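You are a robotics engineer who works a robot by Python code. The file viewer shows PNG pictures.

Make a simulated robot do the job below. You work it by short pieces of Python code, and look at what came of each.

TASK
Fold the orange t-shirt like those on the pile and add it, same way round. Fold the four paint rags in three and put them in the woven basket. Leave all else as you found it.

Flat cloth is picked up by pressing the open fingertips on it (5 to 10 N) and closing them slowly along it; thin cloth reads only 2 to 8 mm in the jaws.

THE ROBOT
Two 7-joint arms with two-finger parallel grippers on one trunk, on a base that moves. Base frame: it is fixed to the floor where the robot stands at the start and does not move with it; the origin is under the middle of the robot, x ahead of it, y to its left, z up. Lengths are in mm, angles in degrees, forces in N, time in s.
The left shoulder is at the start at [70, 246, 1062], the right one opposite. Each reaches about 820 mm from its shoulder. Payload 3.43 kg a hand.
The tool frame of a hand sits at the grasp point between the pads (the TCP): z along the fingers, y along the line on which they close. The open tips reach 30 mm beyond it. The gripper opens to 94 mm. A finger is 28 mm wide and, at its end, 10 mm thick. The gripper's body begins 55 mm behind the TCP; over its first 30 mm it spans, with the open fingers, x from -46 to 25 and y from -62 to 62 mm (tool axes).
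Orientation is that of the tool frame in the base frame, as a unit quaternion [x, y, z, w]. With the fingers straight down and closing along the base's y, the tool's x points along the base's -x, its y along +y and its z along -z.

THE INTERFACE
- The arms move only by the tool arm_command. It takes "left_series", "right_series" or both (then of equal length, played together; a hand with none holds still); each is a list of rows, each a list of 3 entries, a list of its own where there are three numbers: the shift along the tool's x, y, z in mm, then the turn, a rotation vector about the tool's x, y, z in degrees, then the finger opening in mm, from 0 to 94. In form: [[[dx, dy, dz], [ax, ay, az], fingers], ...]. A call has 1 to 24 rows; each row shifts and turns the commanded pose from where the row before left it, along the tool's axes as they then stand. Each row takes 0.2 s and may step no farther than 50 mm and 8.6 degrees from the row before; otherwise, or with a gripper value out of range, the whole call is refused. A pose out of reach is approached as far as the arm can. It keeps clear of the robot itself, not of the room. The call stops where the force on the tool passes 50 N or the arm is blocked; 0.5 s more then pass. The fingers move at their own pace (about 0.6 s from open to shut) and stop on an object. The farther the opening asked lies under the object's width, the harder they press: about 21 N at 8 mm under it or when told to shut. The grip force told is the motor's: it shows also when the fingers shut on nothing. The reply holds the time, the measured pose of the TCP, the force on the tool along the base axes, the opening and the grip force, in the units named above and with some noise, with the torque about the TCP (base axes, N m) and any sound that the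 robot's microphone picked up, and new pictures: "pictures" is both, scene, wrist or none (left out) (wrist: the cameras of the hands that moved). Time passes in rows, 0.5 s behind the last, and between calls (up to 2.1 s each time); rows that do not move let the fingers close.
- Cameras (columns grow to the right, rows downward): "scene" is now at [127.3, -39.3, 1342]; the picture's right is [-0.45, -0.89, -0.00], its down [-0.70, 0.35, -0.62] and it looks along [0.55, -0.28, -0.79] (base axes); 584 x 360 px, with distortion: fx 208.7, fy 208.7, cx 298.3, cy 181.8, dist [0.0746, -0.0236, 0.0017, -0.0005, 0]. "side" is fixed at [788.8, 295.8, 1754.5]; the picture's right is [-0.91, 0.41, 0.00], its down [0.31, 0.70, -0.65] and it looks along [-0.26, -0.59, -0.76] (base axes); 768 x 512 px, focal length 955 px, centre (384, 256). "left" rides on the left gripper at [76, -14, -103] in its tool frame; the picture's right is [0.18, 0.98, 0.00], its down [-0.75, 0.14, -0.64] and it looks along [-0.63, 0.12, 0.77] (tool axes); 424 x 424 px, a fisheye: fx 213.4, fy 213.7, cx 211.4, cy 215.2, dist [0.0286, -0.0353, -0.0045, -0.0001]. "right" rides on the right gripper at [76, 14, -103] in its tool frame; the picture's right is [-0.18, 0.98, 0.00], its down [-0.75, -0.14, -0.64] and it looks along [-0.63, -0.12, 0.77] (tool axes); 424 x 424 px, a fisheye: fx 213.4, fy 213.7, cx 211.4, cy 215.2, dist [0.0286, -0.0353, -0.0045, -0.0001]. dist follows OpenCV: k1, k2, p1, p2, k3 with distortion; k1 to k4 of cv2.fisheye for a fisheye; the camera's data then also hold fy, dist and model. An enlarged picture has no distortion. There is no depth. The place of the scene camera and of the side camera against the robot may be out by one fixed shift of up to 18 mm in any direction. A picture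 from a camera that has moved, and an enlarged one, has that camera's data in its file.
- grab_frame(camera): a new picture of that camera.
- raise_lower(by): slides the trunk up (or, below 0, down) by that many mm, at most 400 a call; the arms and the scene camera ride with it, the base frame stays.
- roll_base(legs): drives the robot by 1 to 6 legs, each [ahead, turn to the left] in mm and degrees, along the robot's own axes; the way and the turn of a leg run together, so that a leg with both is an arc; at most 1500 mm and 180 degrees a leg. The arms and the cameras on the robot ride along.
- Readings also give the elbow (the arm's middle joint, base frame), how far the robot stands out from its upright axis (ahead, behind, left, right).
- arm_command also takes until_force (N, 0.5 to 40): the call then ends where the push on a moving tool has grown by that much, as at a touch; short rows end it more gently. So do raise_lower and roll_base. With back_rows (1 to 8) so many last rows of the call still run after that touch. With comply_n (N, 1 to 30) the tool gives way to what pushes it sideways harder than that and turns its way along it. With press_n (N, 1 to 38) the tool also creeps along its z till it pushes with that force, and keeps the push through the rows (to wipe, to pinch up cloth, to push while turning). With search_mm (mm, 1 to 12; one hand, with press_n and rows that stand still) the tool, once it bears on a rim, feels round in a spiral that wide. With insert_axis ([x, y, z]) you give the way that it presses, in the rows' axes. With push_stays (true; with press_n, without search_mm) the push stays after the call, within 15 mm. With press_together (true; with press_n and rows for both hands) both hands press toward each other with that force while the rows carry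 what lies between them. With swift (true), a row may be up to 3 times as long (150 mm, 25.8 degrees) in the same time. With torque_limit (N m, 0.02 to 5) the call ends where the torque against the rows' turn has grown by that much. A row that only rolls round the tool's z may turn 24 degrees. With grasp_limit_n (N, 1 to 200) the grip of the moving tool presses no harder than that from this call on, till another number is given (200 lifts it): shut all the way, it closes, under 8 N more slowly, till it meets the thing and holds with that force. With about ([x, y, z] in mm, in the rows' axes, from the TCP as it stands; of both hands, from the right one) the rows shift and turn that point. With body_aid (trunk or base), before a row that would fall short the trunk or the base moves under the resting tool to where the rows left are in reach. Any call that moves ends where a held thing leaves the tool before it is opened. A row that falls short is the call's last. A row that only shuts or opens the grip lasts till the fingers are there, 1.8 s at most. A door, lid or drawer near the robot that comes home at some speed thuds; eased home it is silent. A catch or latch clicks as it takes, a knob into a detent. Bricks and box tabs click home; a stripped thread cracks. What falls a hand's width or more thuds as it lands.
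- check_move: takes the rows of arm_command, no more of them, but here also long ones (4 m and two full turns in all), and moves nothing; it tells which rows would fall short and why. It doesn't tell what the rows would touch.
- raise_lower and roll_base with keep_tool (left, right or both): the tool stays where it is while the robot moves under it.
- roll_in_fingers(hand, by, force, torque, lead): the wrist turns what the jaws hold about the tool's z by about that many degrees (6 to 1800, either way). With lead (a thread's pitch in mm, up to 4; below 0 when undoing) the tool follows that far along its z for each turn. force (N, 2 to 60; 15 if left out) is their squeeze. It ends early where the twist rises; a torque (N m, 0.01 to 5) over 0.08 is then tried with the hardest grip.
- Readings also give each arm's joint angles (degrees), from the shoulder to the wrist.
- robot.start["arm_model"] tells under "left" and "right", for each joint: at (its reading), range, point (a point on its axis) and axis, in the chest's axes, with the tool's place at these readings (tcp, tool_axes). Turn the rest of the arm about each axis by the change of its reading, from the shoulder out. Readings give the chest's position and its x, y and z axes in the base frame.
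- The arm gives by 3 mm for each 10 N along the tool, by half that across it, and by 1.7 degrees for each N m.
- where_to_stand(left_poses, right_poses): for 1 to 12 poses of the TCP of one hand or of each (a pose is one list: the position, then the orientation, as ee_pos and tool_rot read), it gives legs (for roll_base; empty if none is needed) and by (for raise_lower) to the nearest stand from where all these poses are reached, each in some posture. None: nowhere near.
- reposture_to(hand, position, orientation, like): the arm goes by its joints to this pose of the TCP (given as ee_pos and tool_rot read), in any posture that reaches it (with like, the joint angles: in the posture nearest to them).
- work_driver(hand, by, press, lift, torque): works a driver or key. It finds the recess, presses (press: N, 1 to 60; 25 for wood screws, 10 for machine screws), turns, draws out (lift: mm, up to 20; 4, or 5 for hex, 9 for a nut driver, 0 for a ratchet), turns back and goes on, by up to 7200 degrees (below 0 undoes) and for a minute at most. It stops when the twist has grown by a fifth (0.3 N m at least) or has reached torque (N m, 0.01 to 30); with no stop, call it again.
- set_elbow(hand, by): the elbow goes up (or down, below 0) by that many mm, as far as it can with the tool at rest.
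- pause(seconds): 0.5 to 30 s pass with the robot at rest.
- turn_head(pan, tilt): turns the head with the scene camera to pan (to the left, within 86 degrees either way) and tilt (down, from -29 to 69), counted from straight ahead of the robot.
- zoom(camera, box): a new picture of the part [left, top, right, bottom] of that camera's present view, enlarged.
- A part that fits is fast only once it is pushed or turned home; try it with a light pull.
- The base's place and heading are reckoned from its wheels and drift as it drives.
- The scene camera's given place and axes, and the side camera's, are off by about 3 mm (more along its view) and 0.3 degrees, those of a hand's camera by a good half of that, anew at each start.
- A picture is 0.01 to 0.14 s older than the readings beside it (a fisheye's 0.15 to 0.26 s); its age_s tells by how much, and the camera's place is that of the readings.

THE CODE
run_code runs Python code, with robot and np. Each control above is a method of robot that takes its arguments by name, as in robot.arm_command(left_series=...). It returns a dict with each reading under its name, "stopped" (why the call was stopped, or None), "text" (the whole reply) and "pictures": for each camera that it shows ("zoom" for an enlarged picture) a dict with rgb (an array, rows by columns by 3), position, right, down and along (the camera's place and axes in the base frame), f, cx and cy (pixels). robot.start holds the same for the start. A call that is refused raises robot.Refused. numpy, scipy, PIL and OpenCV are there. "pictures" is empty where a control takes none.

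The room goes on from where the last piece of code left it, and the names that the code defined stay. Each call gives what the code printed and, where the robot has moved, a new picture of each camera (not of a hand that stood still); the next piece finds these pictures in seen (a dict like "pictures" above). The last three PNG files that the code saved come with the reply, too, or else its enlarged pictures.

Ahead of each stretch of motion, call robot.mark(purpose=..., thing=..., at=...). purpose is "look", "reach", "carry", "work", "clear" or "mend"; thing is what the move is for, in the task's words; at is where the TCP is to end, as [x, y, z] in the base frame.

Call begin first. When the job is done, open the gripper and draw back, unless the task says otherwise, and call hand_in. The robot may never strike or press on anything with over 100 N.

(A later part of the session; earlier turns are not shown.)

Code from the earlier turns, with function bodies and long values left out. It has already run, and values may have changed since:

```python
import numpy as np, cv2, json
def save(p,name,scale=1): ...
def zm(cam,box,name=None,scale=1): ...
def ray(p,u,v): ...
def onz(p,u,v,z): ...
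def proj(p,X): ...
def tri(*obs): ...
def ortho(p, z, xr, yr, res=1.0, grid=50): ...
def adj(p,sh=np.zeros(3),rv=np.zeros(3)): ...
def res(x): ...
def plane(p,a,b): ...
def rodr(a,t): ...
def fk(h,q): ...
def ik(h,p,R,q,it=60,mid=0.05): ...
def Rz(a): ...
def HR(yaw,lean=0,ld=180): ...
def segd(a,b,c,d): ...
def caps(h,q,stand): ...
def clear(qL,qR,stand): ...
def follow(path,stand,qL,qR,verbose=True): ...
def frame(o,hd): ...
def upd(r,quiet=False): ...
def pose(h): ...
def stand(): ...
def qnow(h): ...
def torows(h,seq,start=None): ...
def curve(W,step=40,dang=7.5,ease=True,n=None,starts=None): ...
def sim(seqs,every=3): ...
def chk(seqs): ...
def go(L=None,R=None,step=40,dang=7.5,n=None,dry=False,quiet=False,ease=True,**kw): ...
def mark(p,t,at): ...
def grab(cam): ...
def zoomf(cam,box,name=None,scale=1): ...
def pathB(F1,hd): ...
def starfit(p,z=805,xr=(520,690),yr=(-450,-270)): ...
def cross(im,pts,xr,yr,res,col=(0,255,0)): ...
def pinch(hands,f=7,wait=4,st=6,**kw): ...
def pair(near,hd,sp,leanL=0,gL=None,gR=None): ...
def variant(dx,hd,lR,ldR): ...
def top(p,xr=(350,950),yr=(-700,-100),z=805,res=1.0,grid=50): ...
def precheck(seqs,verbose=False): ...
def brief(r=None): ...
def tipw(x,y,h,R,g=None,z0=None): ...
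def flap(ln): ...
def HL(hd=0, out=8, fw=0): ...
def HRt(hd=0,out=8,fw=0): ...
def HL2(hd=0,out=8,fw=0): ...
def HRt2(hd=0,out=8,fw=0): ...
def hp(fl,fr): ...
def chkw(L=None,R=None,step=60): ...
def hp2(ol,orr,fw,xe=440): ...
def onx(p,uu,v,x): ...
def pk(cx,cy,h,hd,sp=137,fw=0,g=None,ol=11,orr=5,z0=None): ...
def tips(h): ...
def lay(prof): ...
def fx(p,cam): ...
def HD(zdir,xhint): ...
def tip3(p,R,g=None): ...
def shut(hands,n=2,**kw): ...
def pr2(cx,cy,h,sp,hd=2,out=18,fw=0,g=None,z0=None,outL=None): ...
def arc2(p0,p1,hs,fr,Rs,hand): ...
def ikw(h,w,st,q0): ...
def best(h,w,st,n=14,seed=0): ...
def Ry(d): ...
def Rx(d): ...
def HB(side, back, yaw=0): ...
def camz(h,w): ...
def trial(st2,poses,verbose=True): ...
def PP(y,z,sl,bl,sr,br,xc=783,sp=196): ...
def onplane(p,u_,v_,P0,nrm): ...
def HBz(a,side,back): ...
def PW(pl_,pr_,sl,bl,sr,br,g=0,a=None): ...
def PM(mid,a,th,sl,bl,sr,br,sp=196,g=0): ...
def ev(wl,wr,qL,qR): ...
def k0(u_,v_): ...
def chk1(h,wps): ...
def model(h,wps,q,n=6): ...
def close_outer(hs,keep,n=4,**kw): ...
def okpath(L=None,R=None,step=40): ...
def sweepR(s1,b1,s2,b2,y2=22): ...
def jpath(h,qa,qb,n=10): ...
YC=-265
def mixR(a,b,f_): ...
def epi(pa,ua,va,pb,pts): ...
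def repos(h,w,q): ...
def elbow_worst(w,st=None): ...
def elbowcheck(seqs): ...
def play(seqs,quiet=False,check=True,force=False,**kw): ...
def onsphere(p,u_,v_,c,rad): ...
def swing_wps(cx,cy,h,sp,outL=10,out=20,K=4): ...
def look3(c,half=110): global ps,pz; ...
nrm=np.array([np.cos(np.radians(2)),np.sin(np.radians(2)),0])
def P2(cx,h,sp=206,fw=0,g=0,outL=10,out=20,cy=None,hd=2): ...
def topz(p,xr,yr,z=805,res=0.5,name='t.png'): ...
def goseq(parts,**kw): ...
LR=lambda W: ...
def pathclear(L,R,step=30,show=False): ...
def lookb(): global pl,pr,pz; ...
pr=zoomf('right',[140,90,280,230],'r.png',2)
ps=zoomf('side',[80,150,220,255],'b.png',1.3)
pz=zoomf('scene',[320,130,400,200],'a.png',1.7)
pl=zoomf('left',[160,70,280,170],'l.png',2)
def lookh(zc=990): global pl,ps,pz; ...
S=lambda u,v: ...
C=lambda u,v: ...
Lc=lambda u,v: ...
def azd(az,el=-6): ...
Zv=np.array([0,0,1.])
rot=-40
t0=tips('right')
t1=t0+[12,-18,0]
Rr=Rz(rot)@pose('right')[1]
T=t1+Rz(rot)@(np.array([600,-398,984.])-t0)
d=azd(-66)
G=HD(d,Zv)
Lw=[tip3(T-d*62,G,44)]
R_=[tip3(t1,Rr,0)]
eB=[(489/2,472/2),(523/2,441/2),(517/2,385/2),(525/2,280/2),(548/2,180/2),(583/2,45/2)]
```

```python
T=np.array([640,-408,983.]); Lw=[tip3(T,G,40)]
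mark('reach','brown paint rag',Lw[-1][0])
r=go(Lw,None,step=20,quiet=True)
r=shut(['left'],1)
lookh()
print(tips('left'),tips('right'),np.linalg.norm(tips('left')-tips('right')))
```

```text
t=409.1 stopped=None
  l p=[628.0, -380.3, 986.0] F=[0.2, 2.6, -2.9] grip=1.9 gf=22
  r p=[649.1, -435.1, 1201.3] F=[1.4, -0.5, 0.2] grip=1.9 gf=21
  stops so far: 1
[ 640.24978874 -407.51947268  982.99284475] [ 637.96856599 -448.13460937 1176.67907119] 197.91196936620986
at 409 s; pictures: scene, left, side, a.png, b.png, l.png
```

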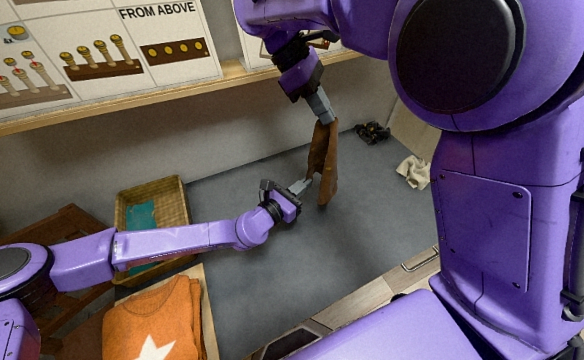

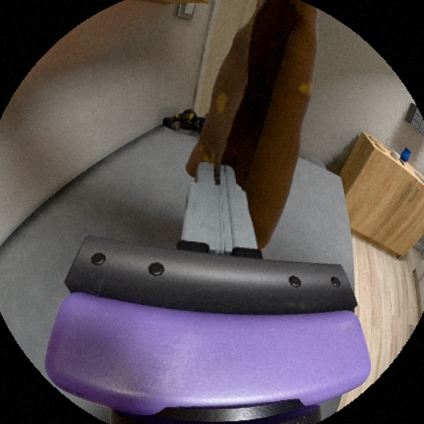

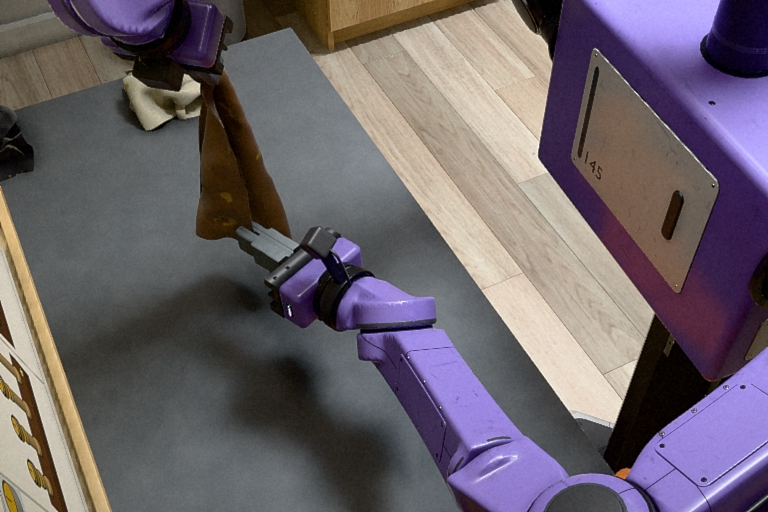

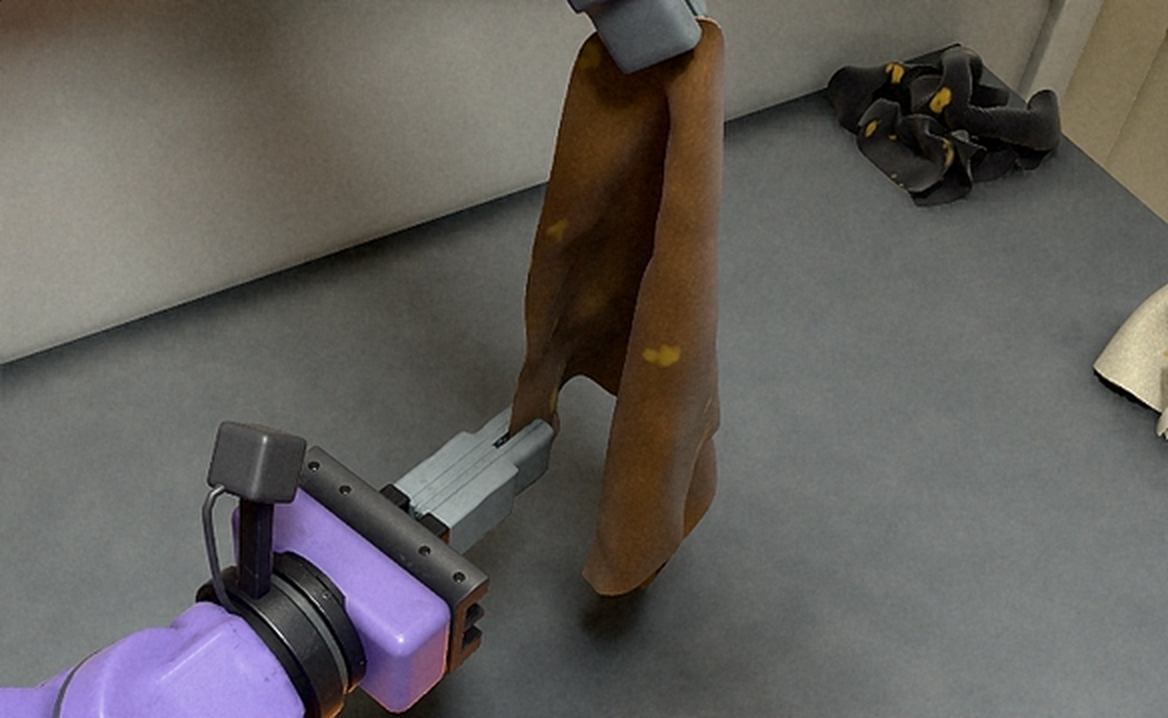

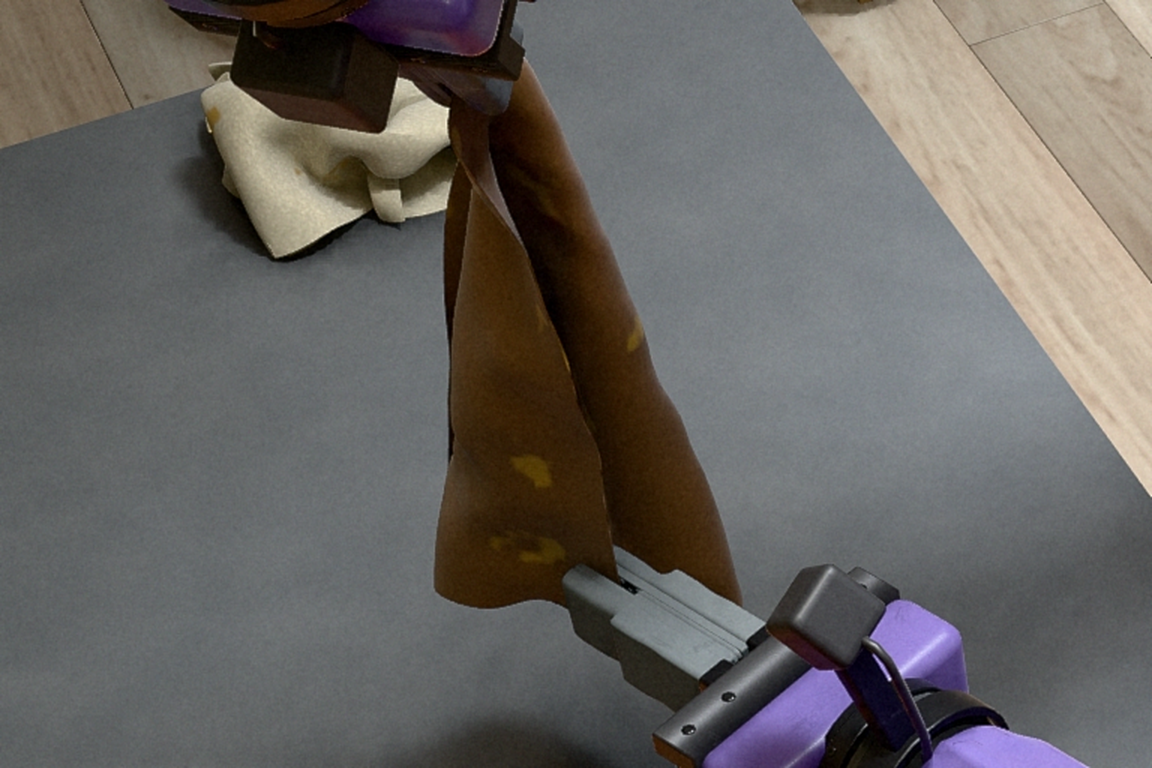

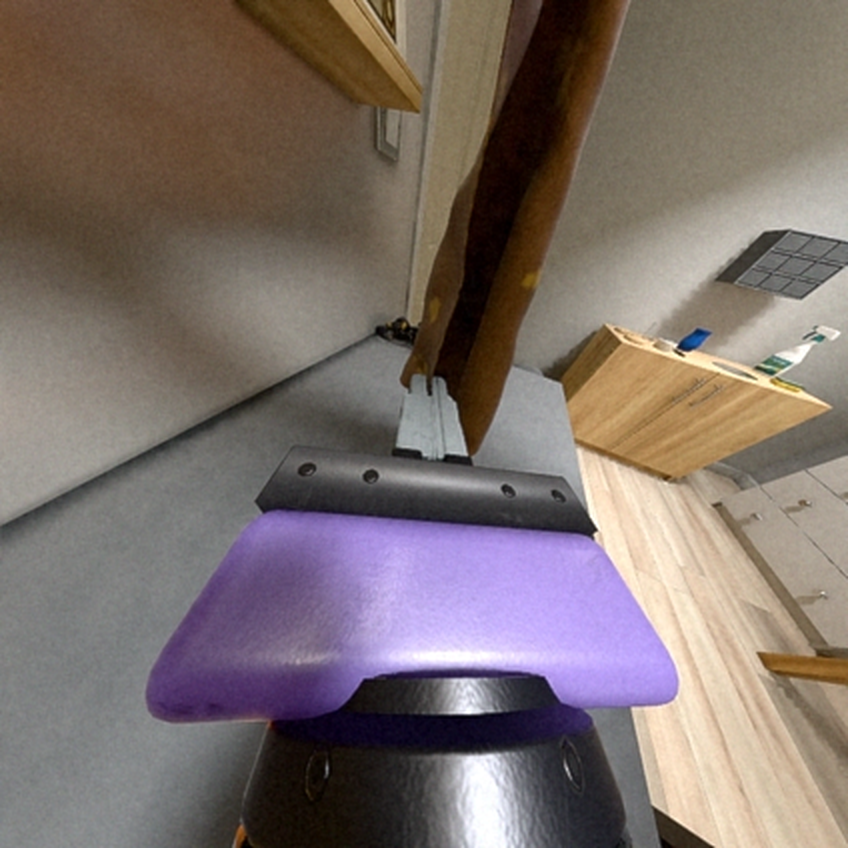

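```python
L,R=swing_wps(745,YC,266,203,outL=8,out=24)
print(pathclear(L,R,35), elbowcheck(curve({'left':L,'right':R},35,7.5,True))[1])
mark('work','brown paint rag',R[-1][0])
r=go(L,R,step=35)
look3((745,YC,950),130)
```

```text
{'arms': np.int64(125), 'shelf': np.int64(24), 'wall': np.int64(133), 'span': (np.int64(192), np.int64(203)), 'err': array([0, 0]), 'ok': 13} [130, 148, 165, 177, 185, 188, 188, 183, 175, 163, 148, 135, 129]
t=412.6 stopped=None
  l p=[741.8, -159.6, 1097.4] F=[-1.0, -0.1, -1.0] grip=1.9 gf=21
  r p=[749.0, -379.6, 1095.2] F=[-0.8, 0.0, 0.8] grip=1.9 gf=21
  stops so far: 1
at 413 s; pictures: scene, right, left, side, a.png, b.png
```

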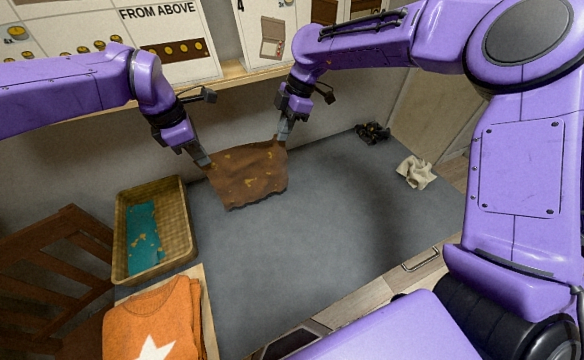

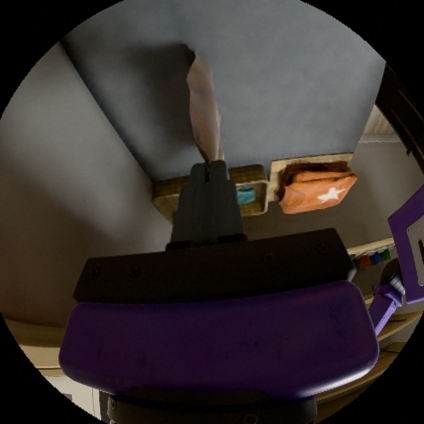

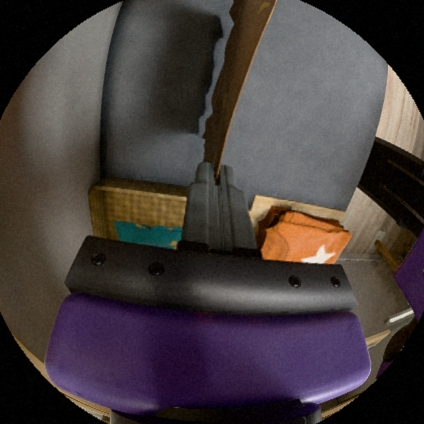

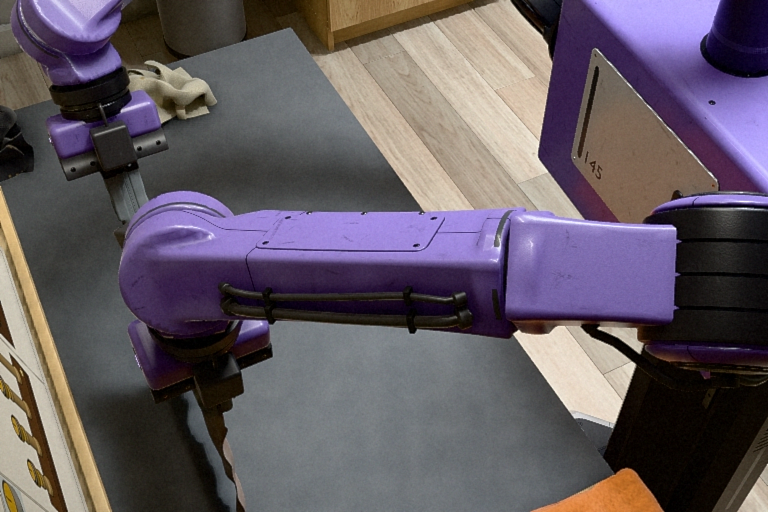

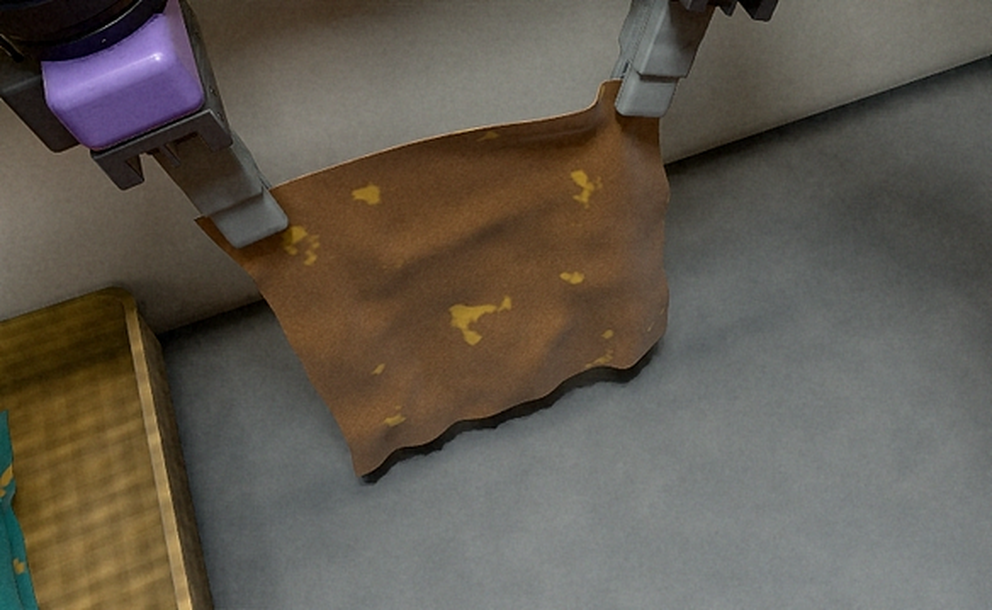

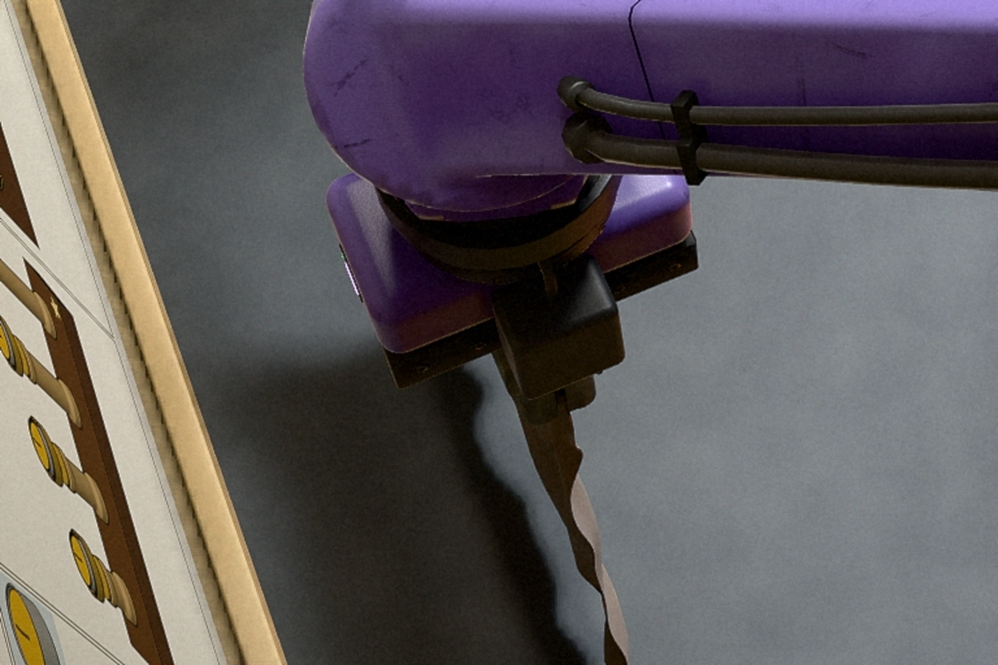

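```python
for nm,(u,v) in dict(tl=(196,219),tlin=(272,188),bl=(364,475),bm=(500,409),bm2=(590,369),br=(628,367),topmid=(450,136),tr=(596,104)).items():
    print(nm,onplane(pz,u/1.7,v/1.7,(745,YC,0),nrm).round())
PB=lambda cx,h,fw=0,g=0,**k:P2(cx,h,sp=206,fw=fw,g=g,outL=8,out=20,**k)
W=[PB(737,230),PB(702,204,-2),PB(640,153,-5),PB(575,86,-7),PB(532,38,-6),PB(512,22,-3)]
mark('work','brown paint rag',W[-1][1][0])
r=go(*LR(W),step=32)
look3((630,YC,805),130); topz(pz,(470,800),(-430,-110))
```

```text
tl [ 741. -139. 1082.]
tlin [ 742. -177. 1087.]
bl [ 741. -152.  827.]
bm [ 744. -250.  843.]
bm2 [ 747. -317.  850.]
br [ 748. -345.  835.]
topmid [ 745. -266. 1086.]
tr [ 748. -346. 1078.]
t=416.7 stopped=None
  l p=[506.6, -165.2, 853.3] F=[-0.4, -0.3, 0.0] grip=1.9 gf=21
  r p=[514.3, -387.5, 853.1] F=[-0.2, 0.5, 0.2] grip=1.9 gf=21
  stops so far: 1
at 417 s; pictures: scene, right, left, side, a.png, b.png, t.png
```

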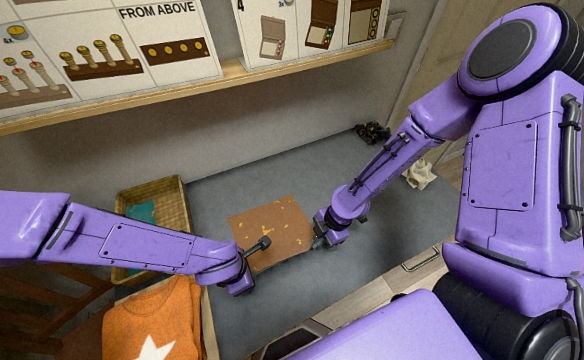

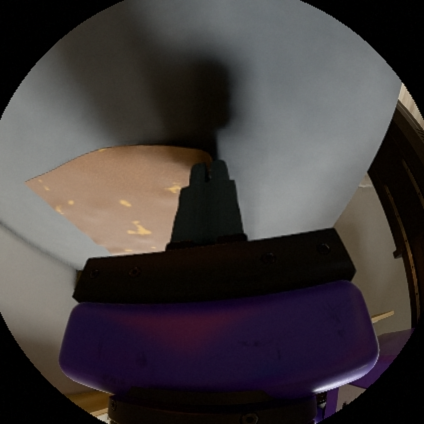

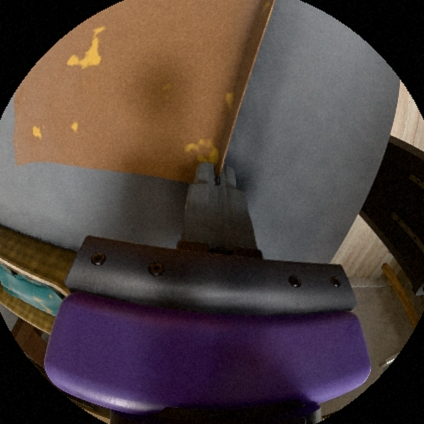

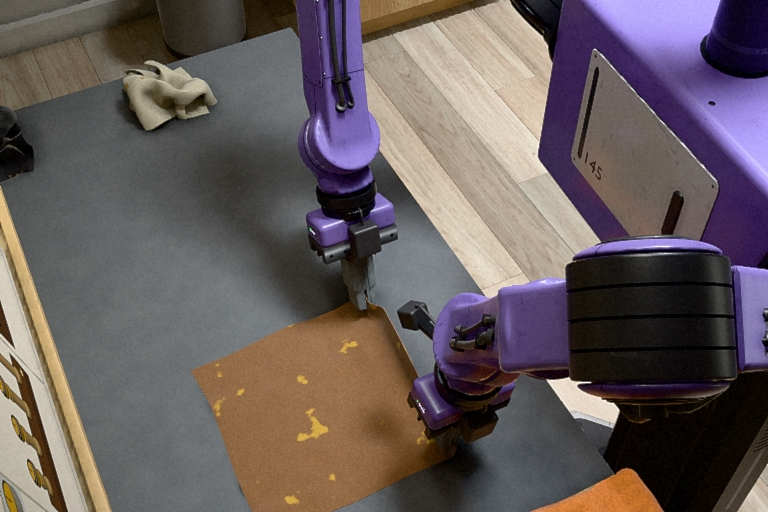

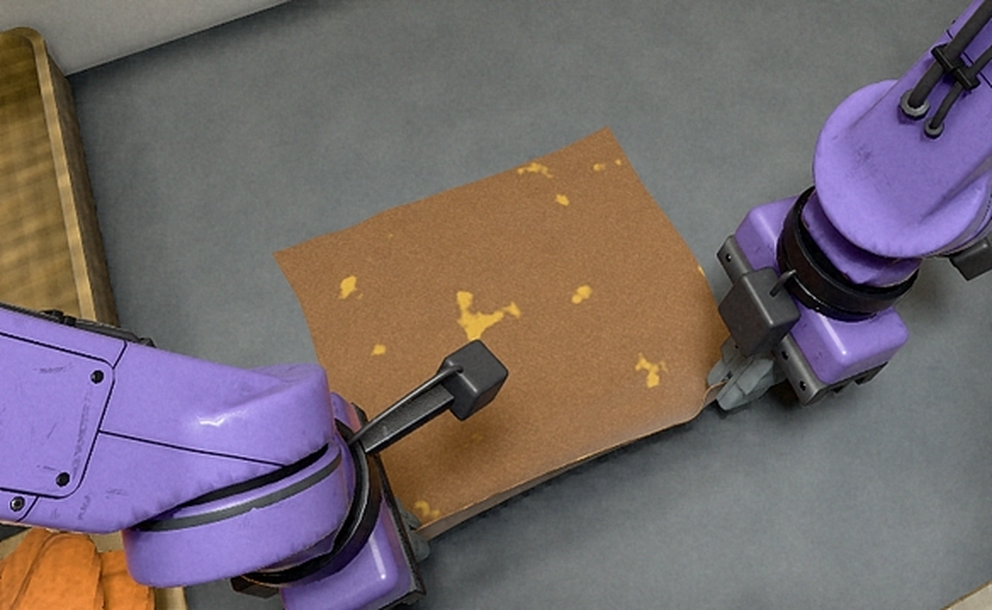

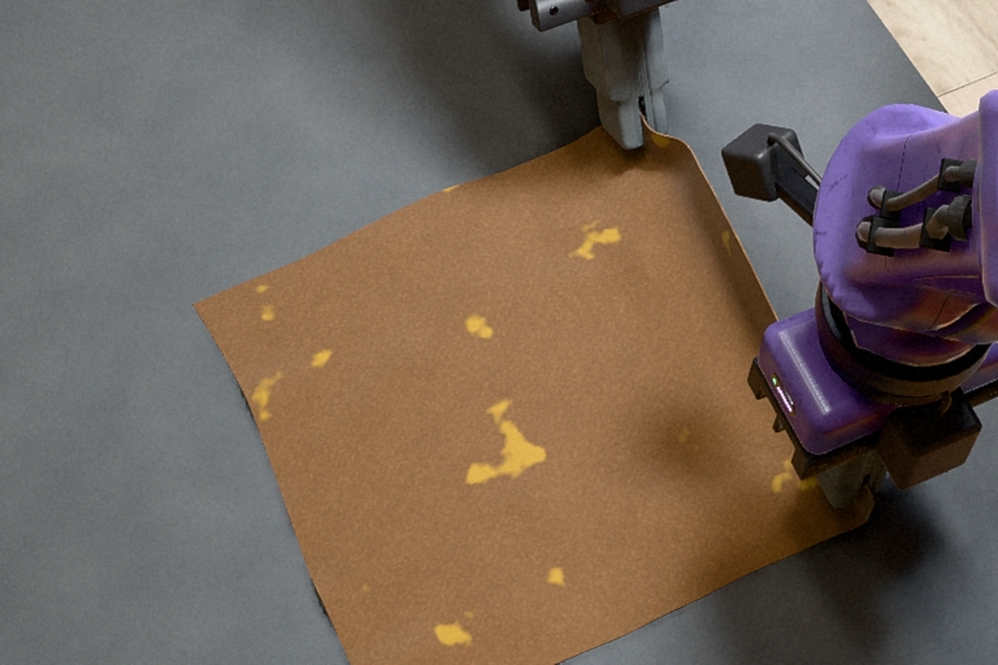

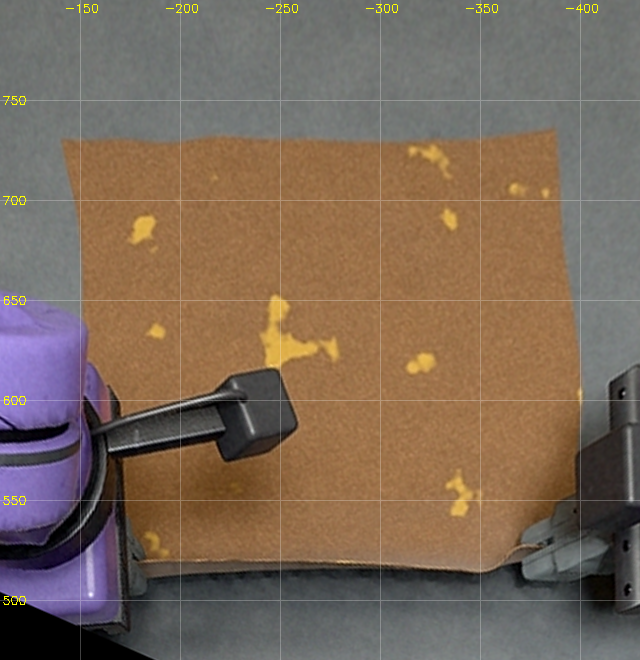

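```python
PB=lambda cx,h,fw=0,g=0,hd=1:P2(cx,h,sp=206,fw=fw,g=g,outL=8,out=20,hd=hd,cy=-271)
W=[PB(525,44,4),PB(553,62,14),PB(589,62,22),PB(618,42,28),PB(638,15,32)]
mark('work','brown paint rag',W[-1][1][0])
r=go(*LR(W),step=26)
look3((630,YC,805),130); topz(pz,(470,800),(-430,-110))
```

```text
t=419.0 stopped=None
  l p=[652.1, -164.7, 842.4] F=[0.0, -0.5, -0.1] grip=1.9 gf=21
  r p=[654.7, -383.9, 839.7] F=[-0.9, -0.9, 0.6] grip=1.9 gf=21
  stops so far: 1
at 419 s; pictures: scene, right, left, side, a.png, b.png, t.png
```

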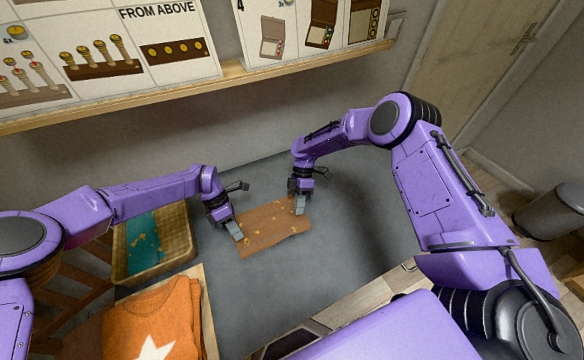

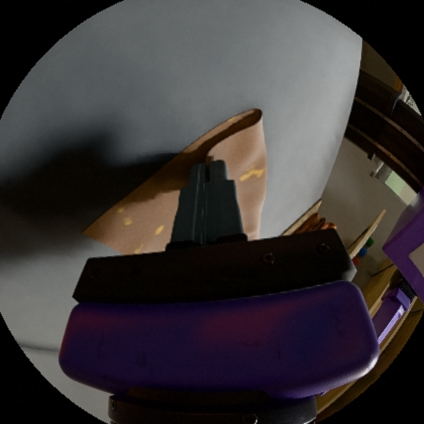

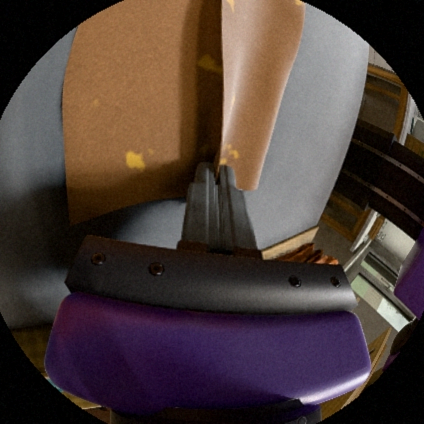

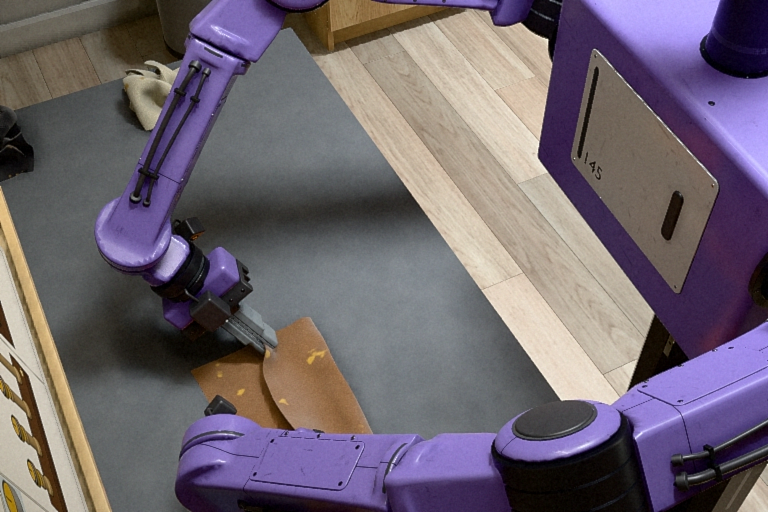

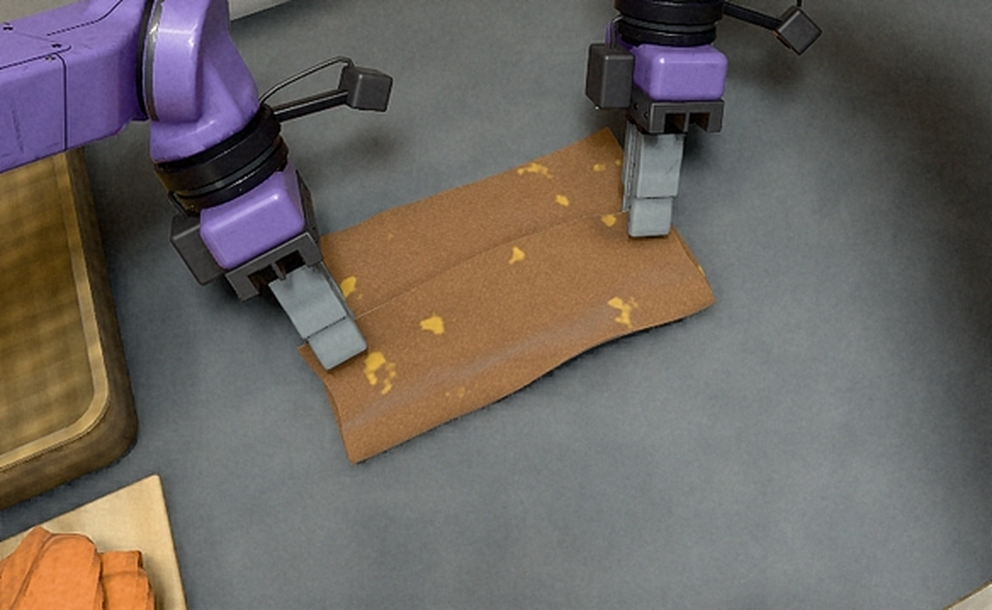

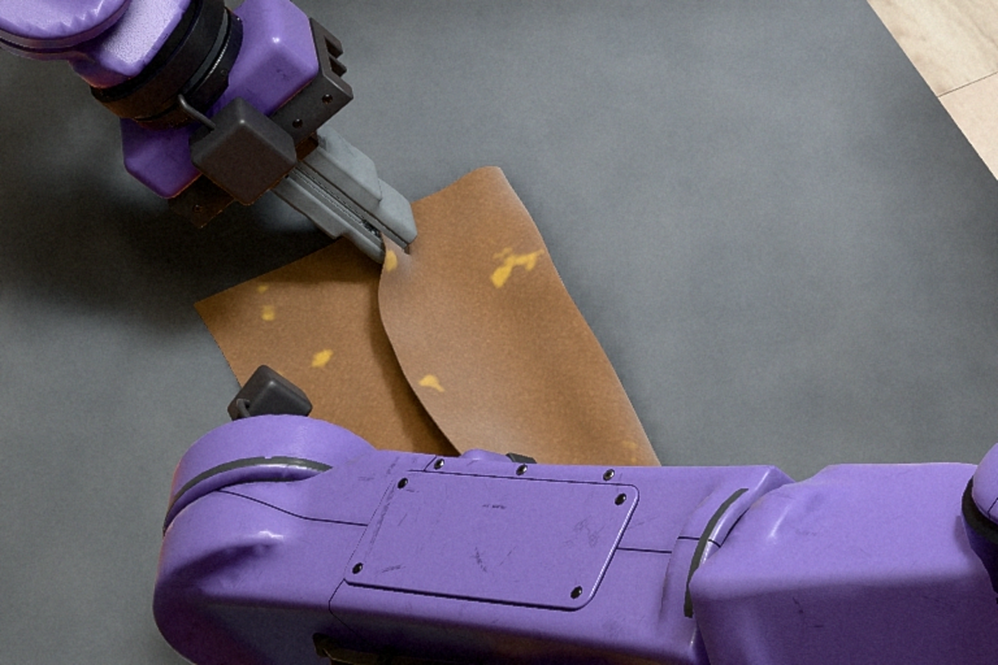

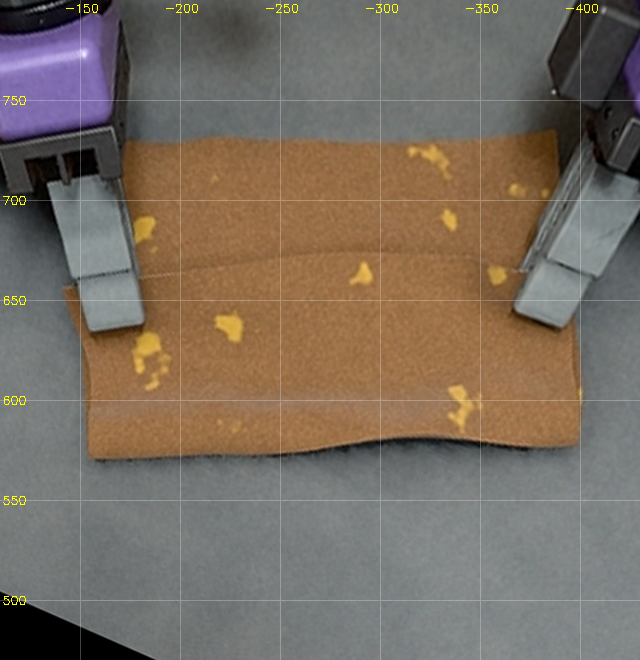

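```python
Wn=[pr2(630,-275,56,200,hd=1.5,out=8,outL=5,fw=6,g=36),pr2(589,-277,34,196,hd=1.5,out=2,fw=0,g=42)]
a=LR([PB(636,14,31.5,14)]); b=LR([PB(641,14,30,15),PB(660,19,24,20),PB(671,44,16,26)]+Wn)
mark('clear','brown paint rag',Wn[-1][1][0])
r=goseq([a+(20,1),b+(22,None)])
look3((630,YC,805),130); topz(pz,(470,800),(-430,-110))
```

```text
t=421.6 stopped=None
  l p=[586.8, -177.4, 865.9] F=[-0.4, -0.1, -0.7] grip=40.9 gf=0
  r p=[591.7, -377.2, 865.9] F=[0.4, 0.3, 0.4] grip=40.9 gf=0
  stops so far: 1
at 422 s; pictures: scene, right, left, side, a.png, b.png, t.png
```

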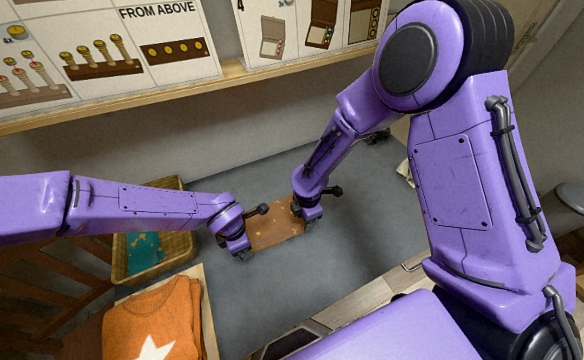

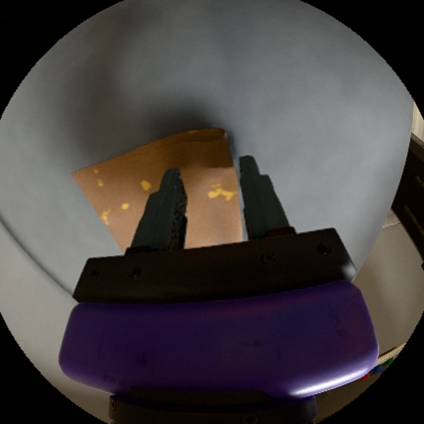

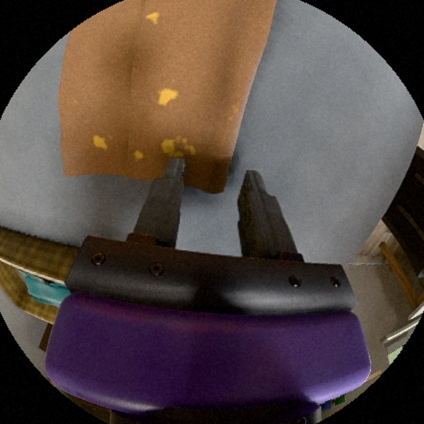

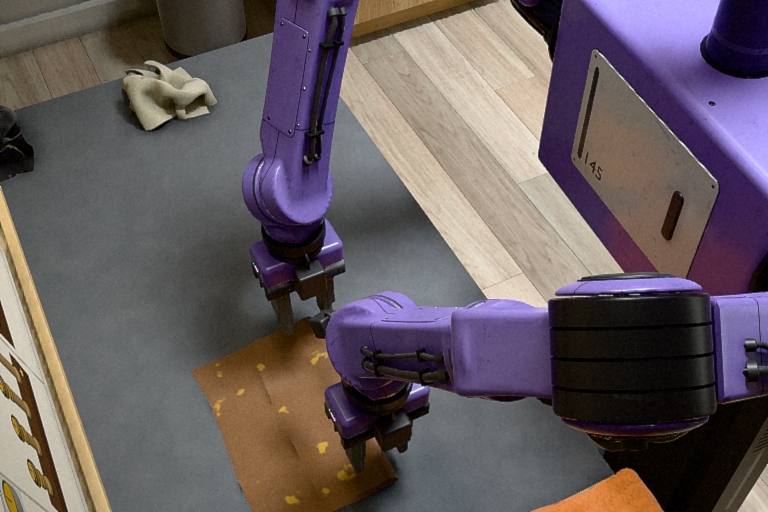

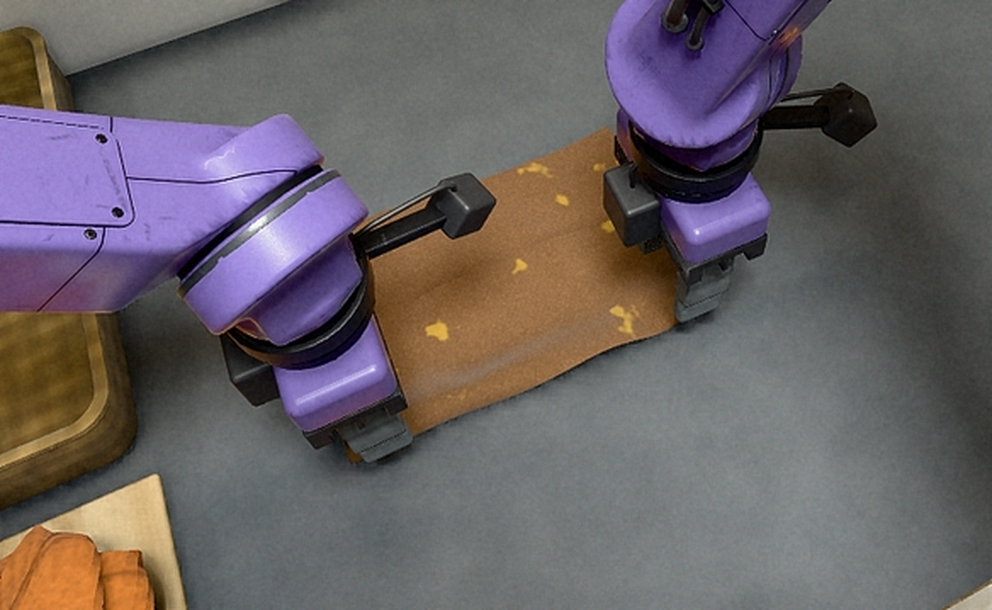

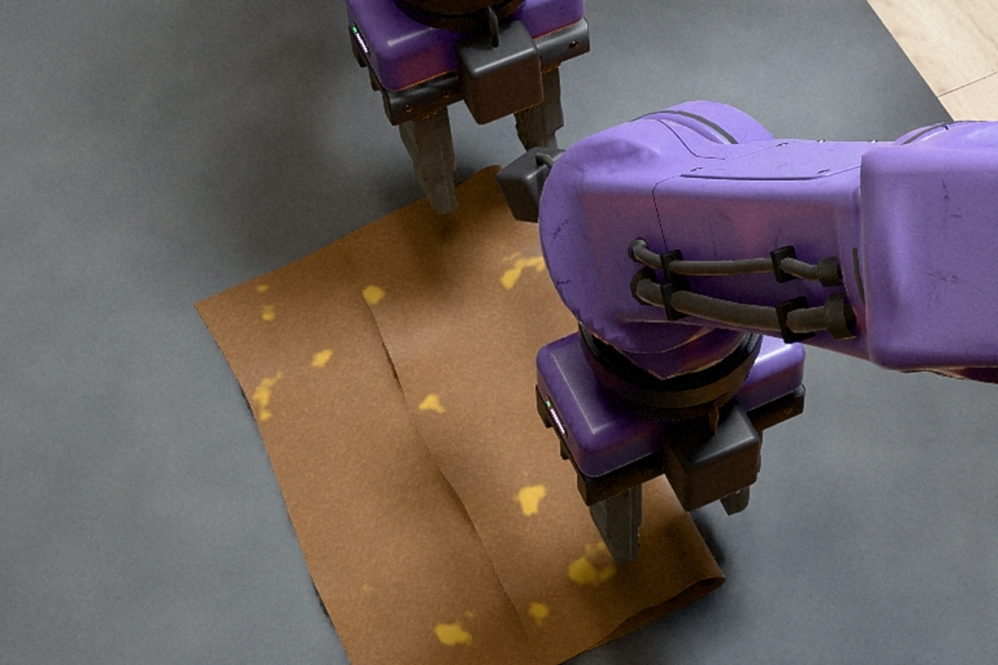

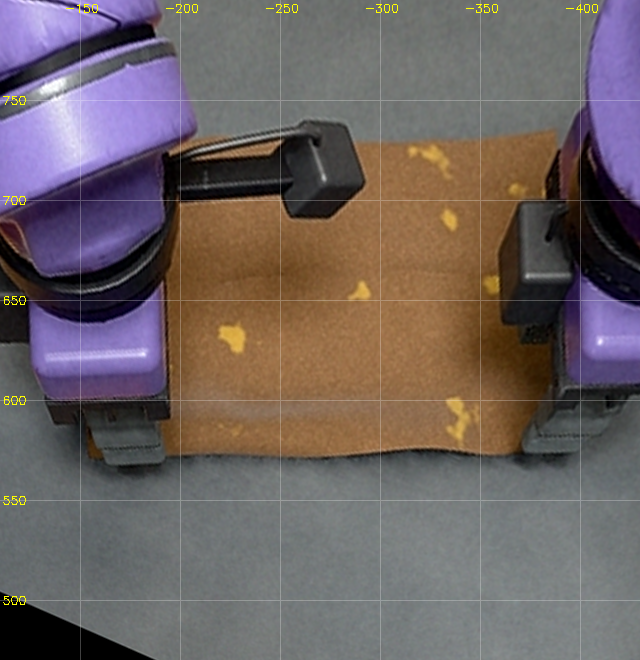

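```python
w=pr2(588,-277,4,196,hd=0.8,out=2,fw=0,g=42)
mark('reach','brown paint rag',w[1][0])
r=go([w[0]],[w[1]],step=14,quiet=True)
r=pinch(['left','right'],f=8,wait=3)
lift=[pr2(606,-276,60,196,hd=0,out=2,fw=0,g=0),PM((645,-257,950),80,3,1,6,5,5)]
CAR=[PM((685,-218,1012),58,4,3,14,14,14), PM((735,-145,1016),30,5,9,32,30,29), PW((856,-48,1018),(668,-84,1012),14,40,38,34,a=8),PW((866,2,1014),(671,-14,1012),16,40,40,34,a=4),PW((867,8,990),(672,-8,990),16,35,38,31,a=3)]
print(pathclear(*LR(lift+CAR)))
D1=[PW((868,12,948),(673,-2,950),14,29,34,27,a=3),PW((868,36,912),(673,22,914),10,23,32,23,a=3),PW((869,72,886),(674,60,886),4,16,30,20,a=3)]
D2=[PW((869,76,876),(673,64,876),4,15,28,19,a=3),PW((868,62,866),(673,50,866),6,14,22,18,a=3),PW((868,38,850),(673,26,850),7,12,13,17,a=3),PW((867,10,826),(673,-2,826),7,11,6,16,a=3)]
print(pathclear(*LR(lift+CAR+D1+D2),step=45))
```

```text
t=429.9 stopped=None
  l p=[584.4, -178.9, 832.1] F=[-2.1, 0.3, 11.8] grip=2.2 gf=21
  r p=[587.7, -375.2, 831.8] F=[-2.0, 0.0, 4.8] grip=3.1 gf=3
  stops so far: 1
{'arms': np.int64(26), 'shelf': np.int64(37), 'wall': np.int64(65), 'span': (np.int64(191), np.int64(197)), 'err': array([0, 0]), 'ok': 23}
{'arms': np.int64(20), 'shelf': np.int64(37), 'wall': np.int64(49), 'span': (np.int64(191), np.int64(197)), 'err': array([0, 0]), 'ok': 27}
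at 430 s; pictures: scene, right, left, side
```

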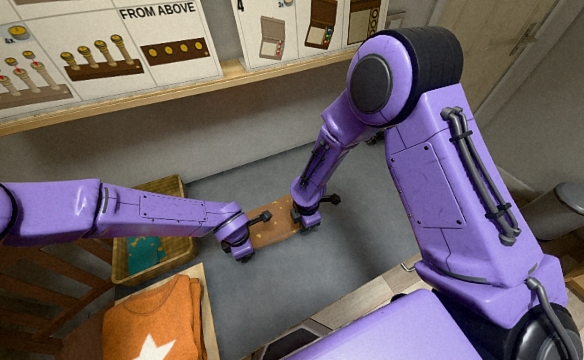

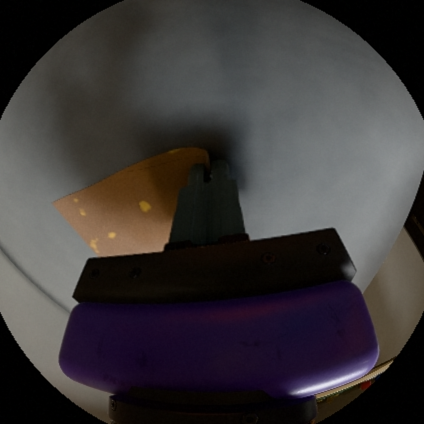

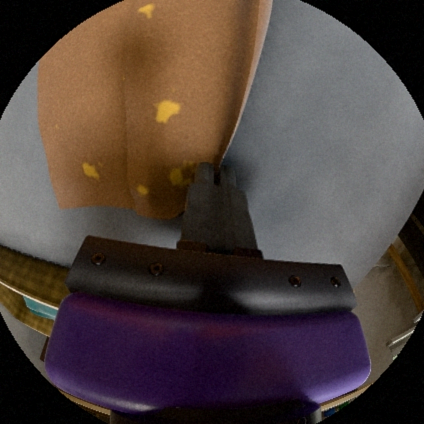

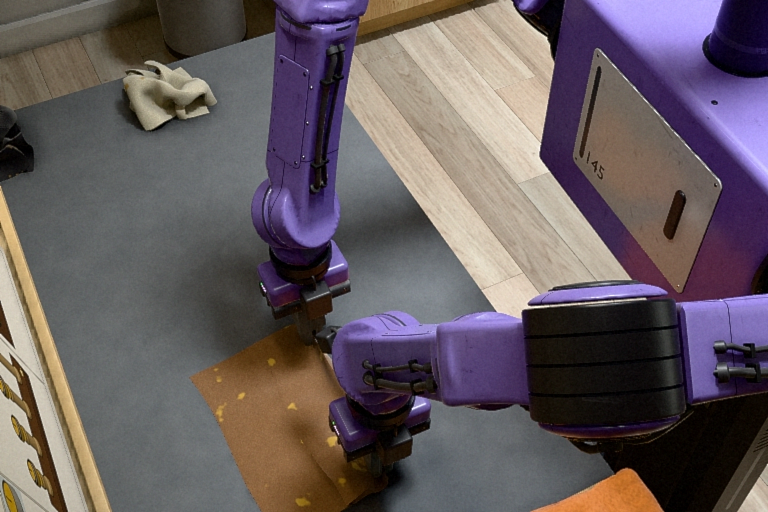

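```python
up=lambda W,dz:[tuple((w[0]+[0,0,dz],w[1],w[2]) for w in pr_) for pr_ in W]
mark('carry','brown paint rag',CAR[-1][1][0])
r=go(*LR(lift+up(CAR,4)),step=32)
def lookb(bx=[110,160,230,290]):
    global pz,pl,pr
    pz=zoomf('scene',bx,'a.png',2.2); pl=zoomf('left',[90,0,310,220],'l.png',2); pr=zoomf('right',[70,50,270,250],'r.png',2)
lookb(); print(tips('left'),tips('right'))
```

```text
t=435.2 stopped=None
  l p=[851.8, 3.5, 1012.3] F=[-4.0, 0.0, -0.7] grip=2.2 gf=21
  r p=[660.4, -24.7, 1013.4] F=[1.9, 0.3, -1.4] grip=2.2 gf=21
  stops so far: 1
  !! left is off the aim by 6.4
[868.41453928  11.04353446 988.48714271] [675.11361677  -8.03707064 993.25412532]
at 436 s; pictures: scene, right, left, side, a.png, l.png, r.png
```

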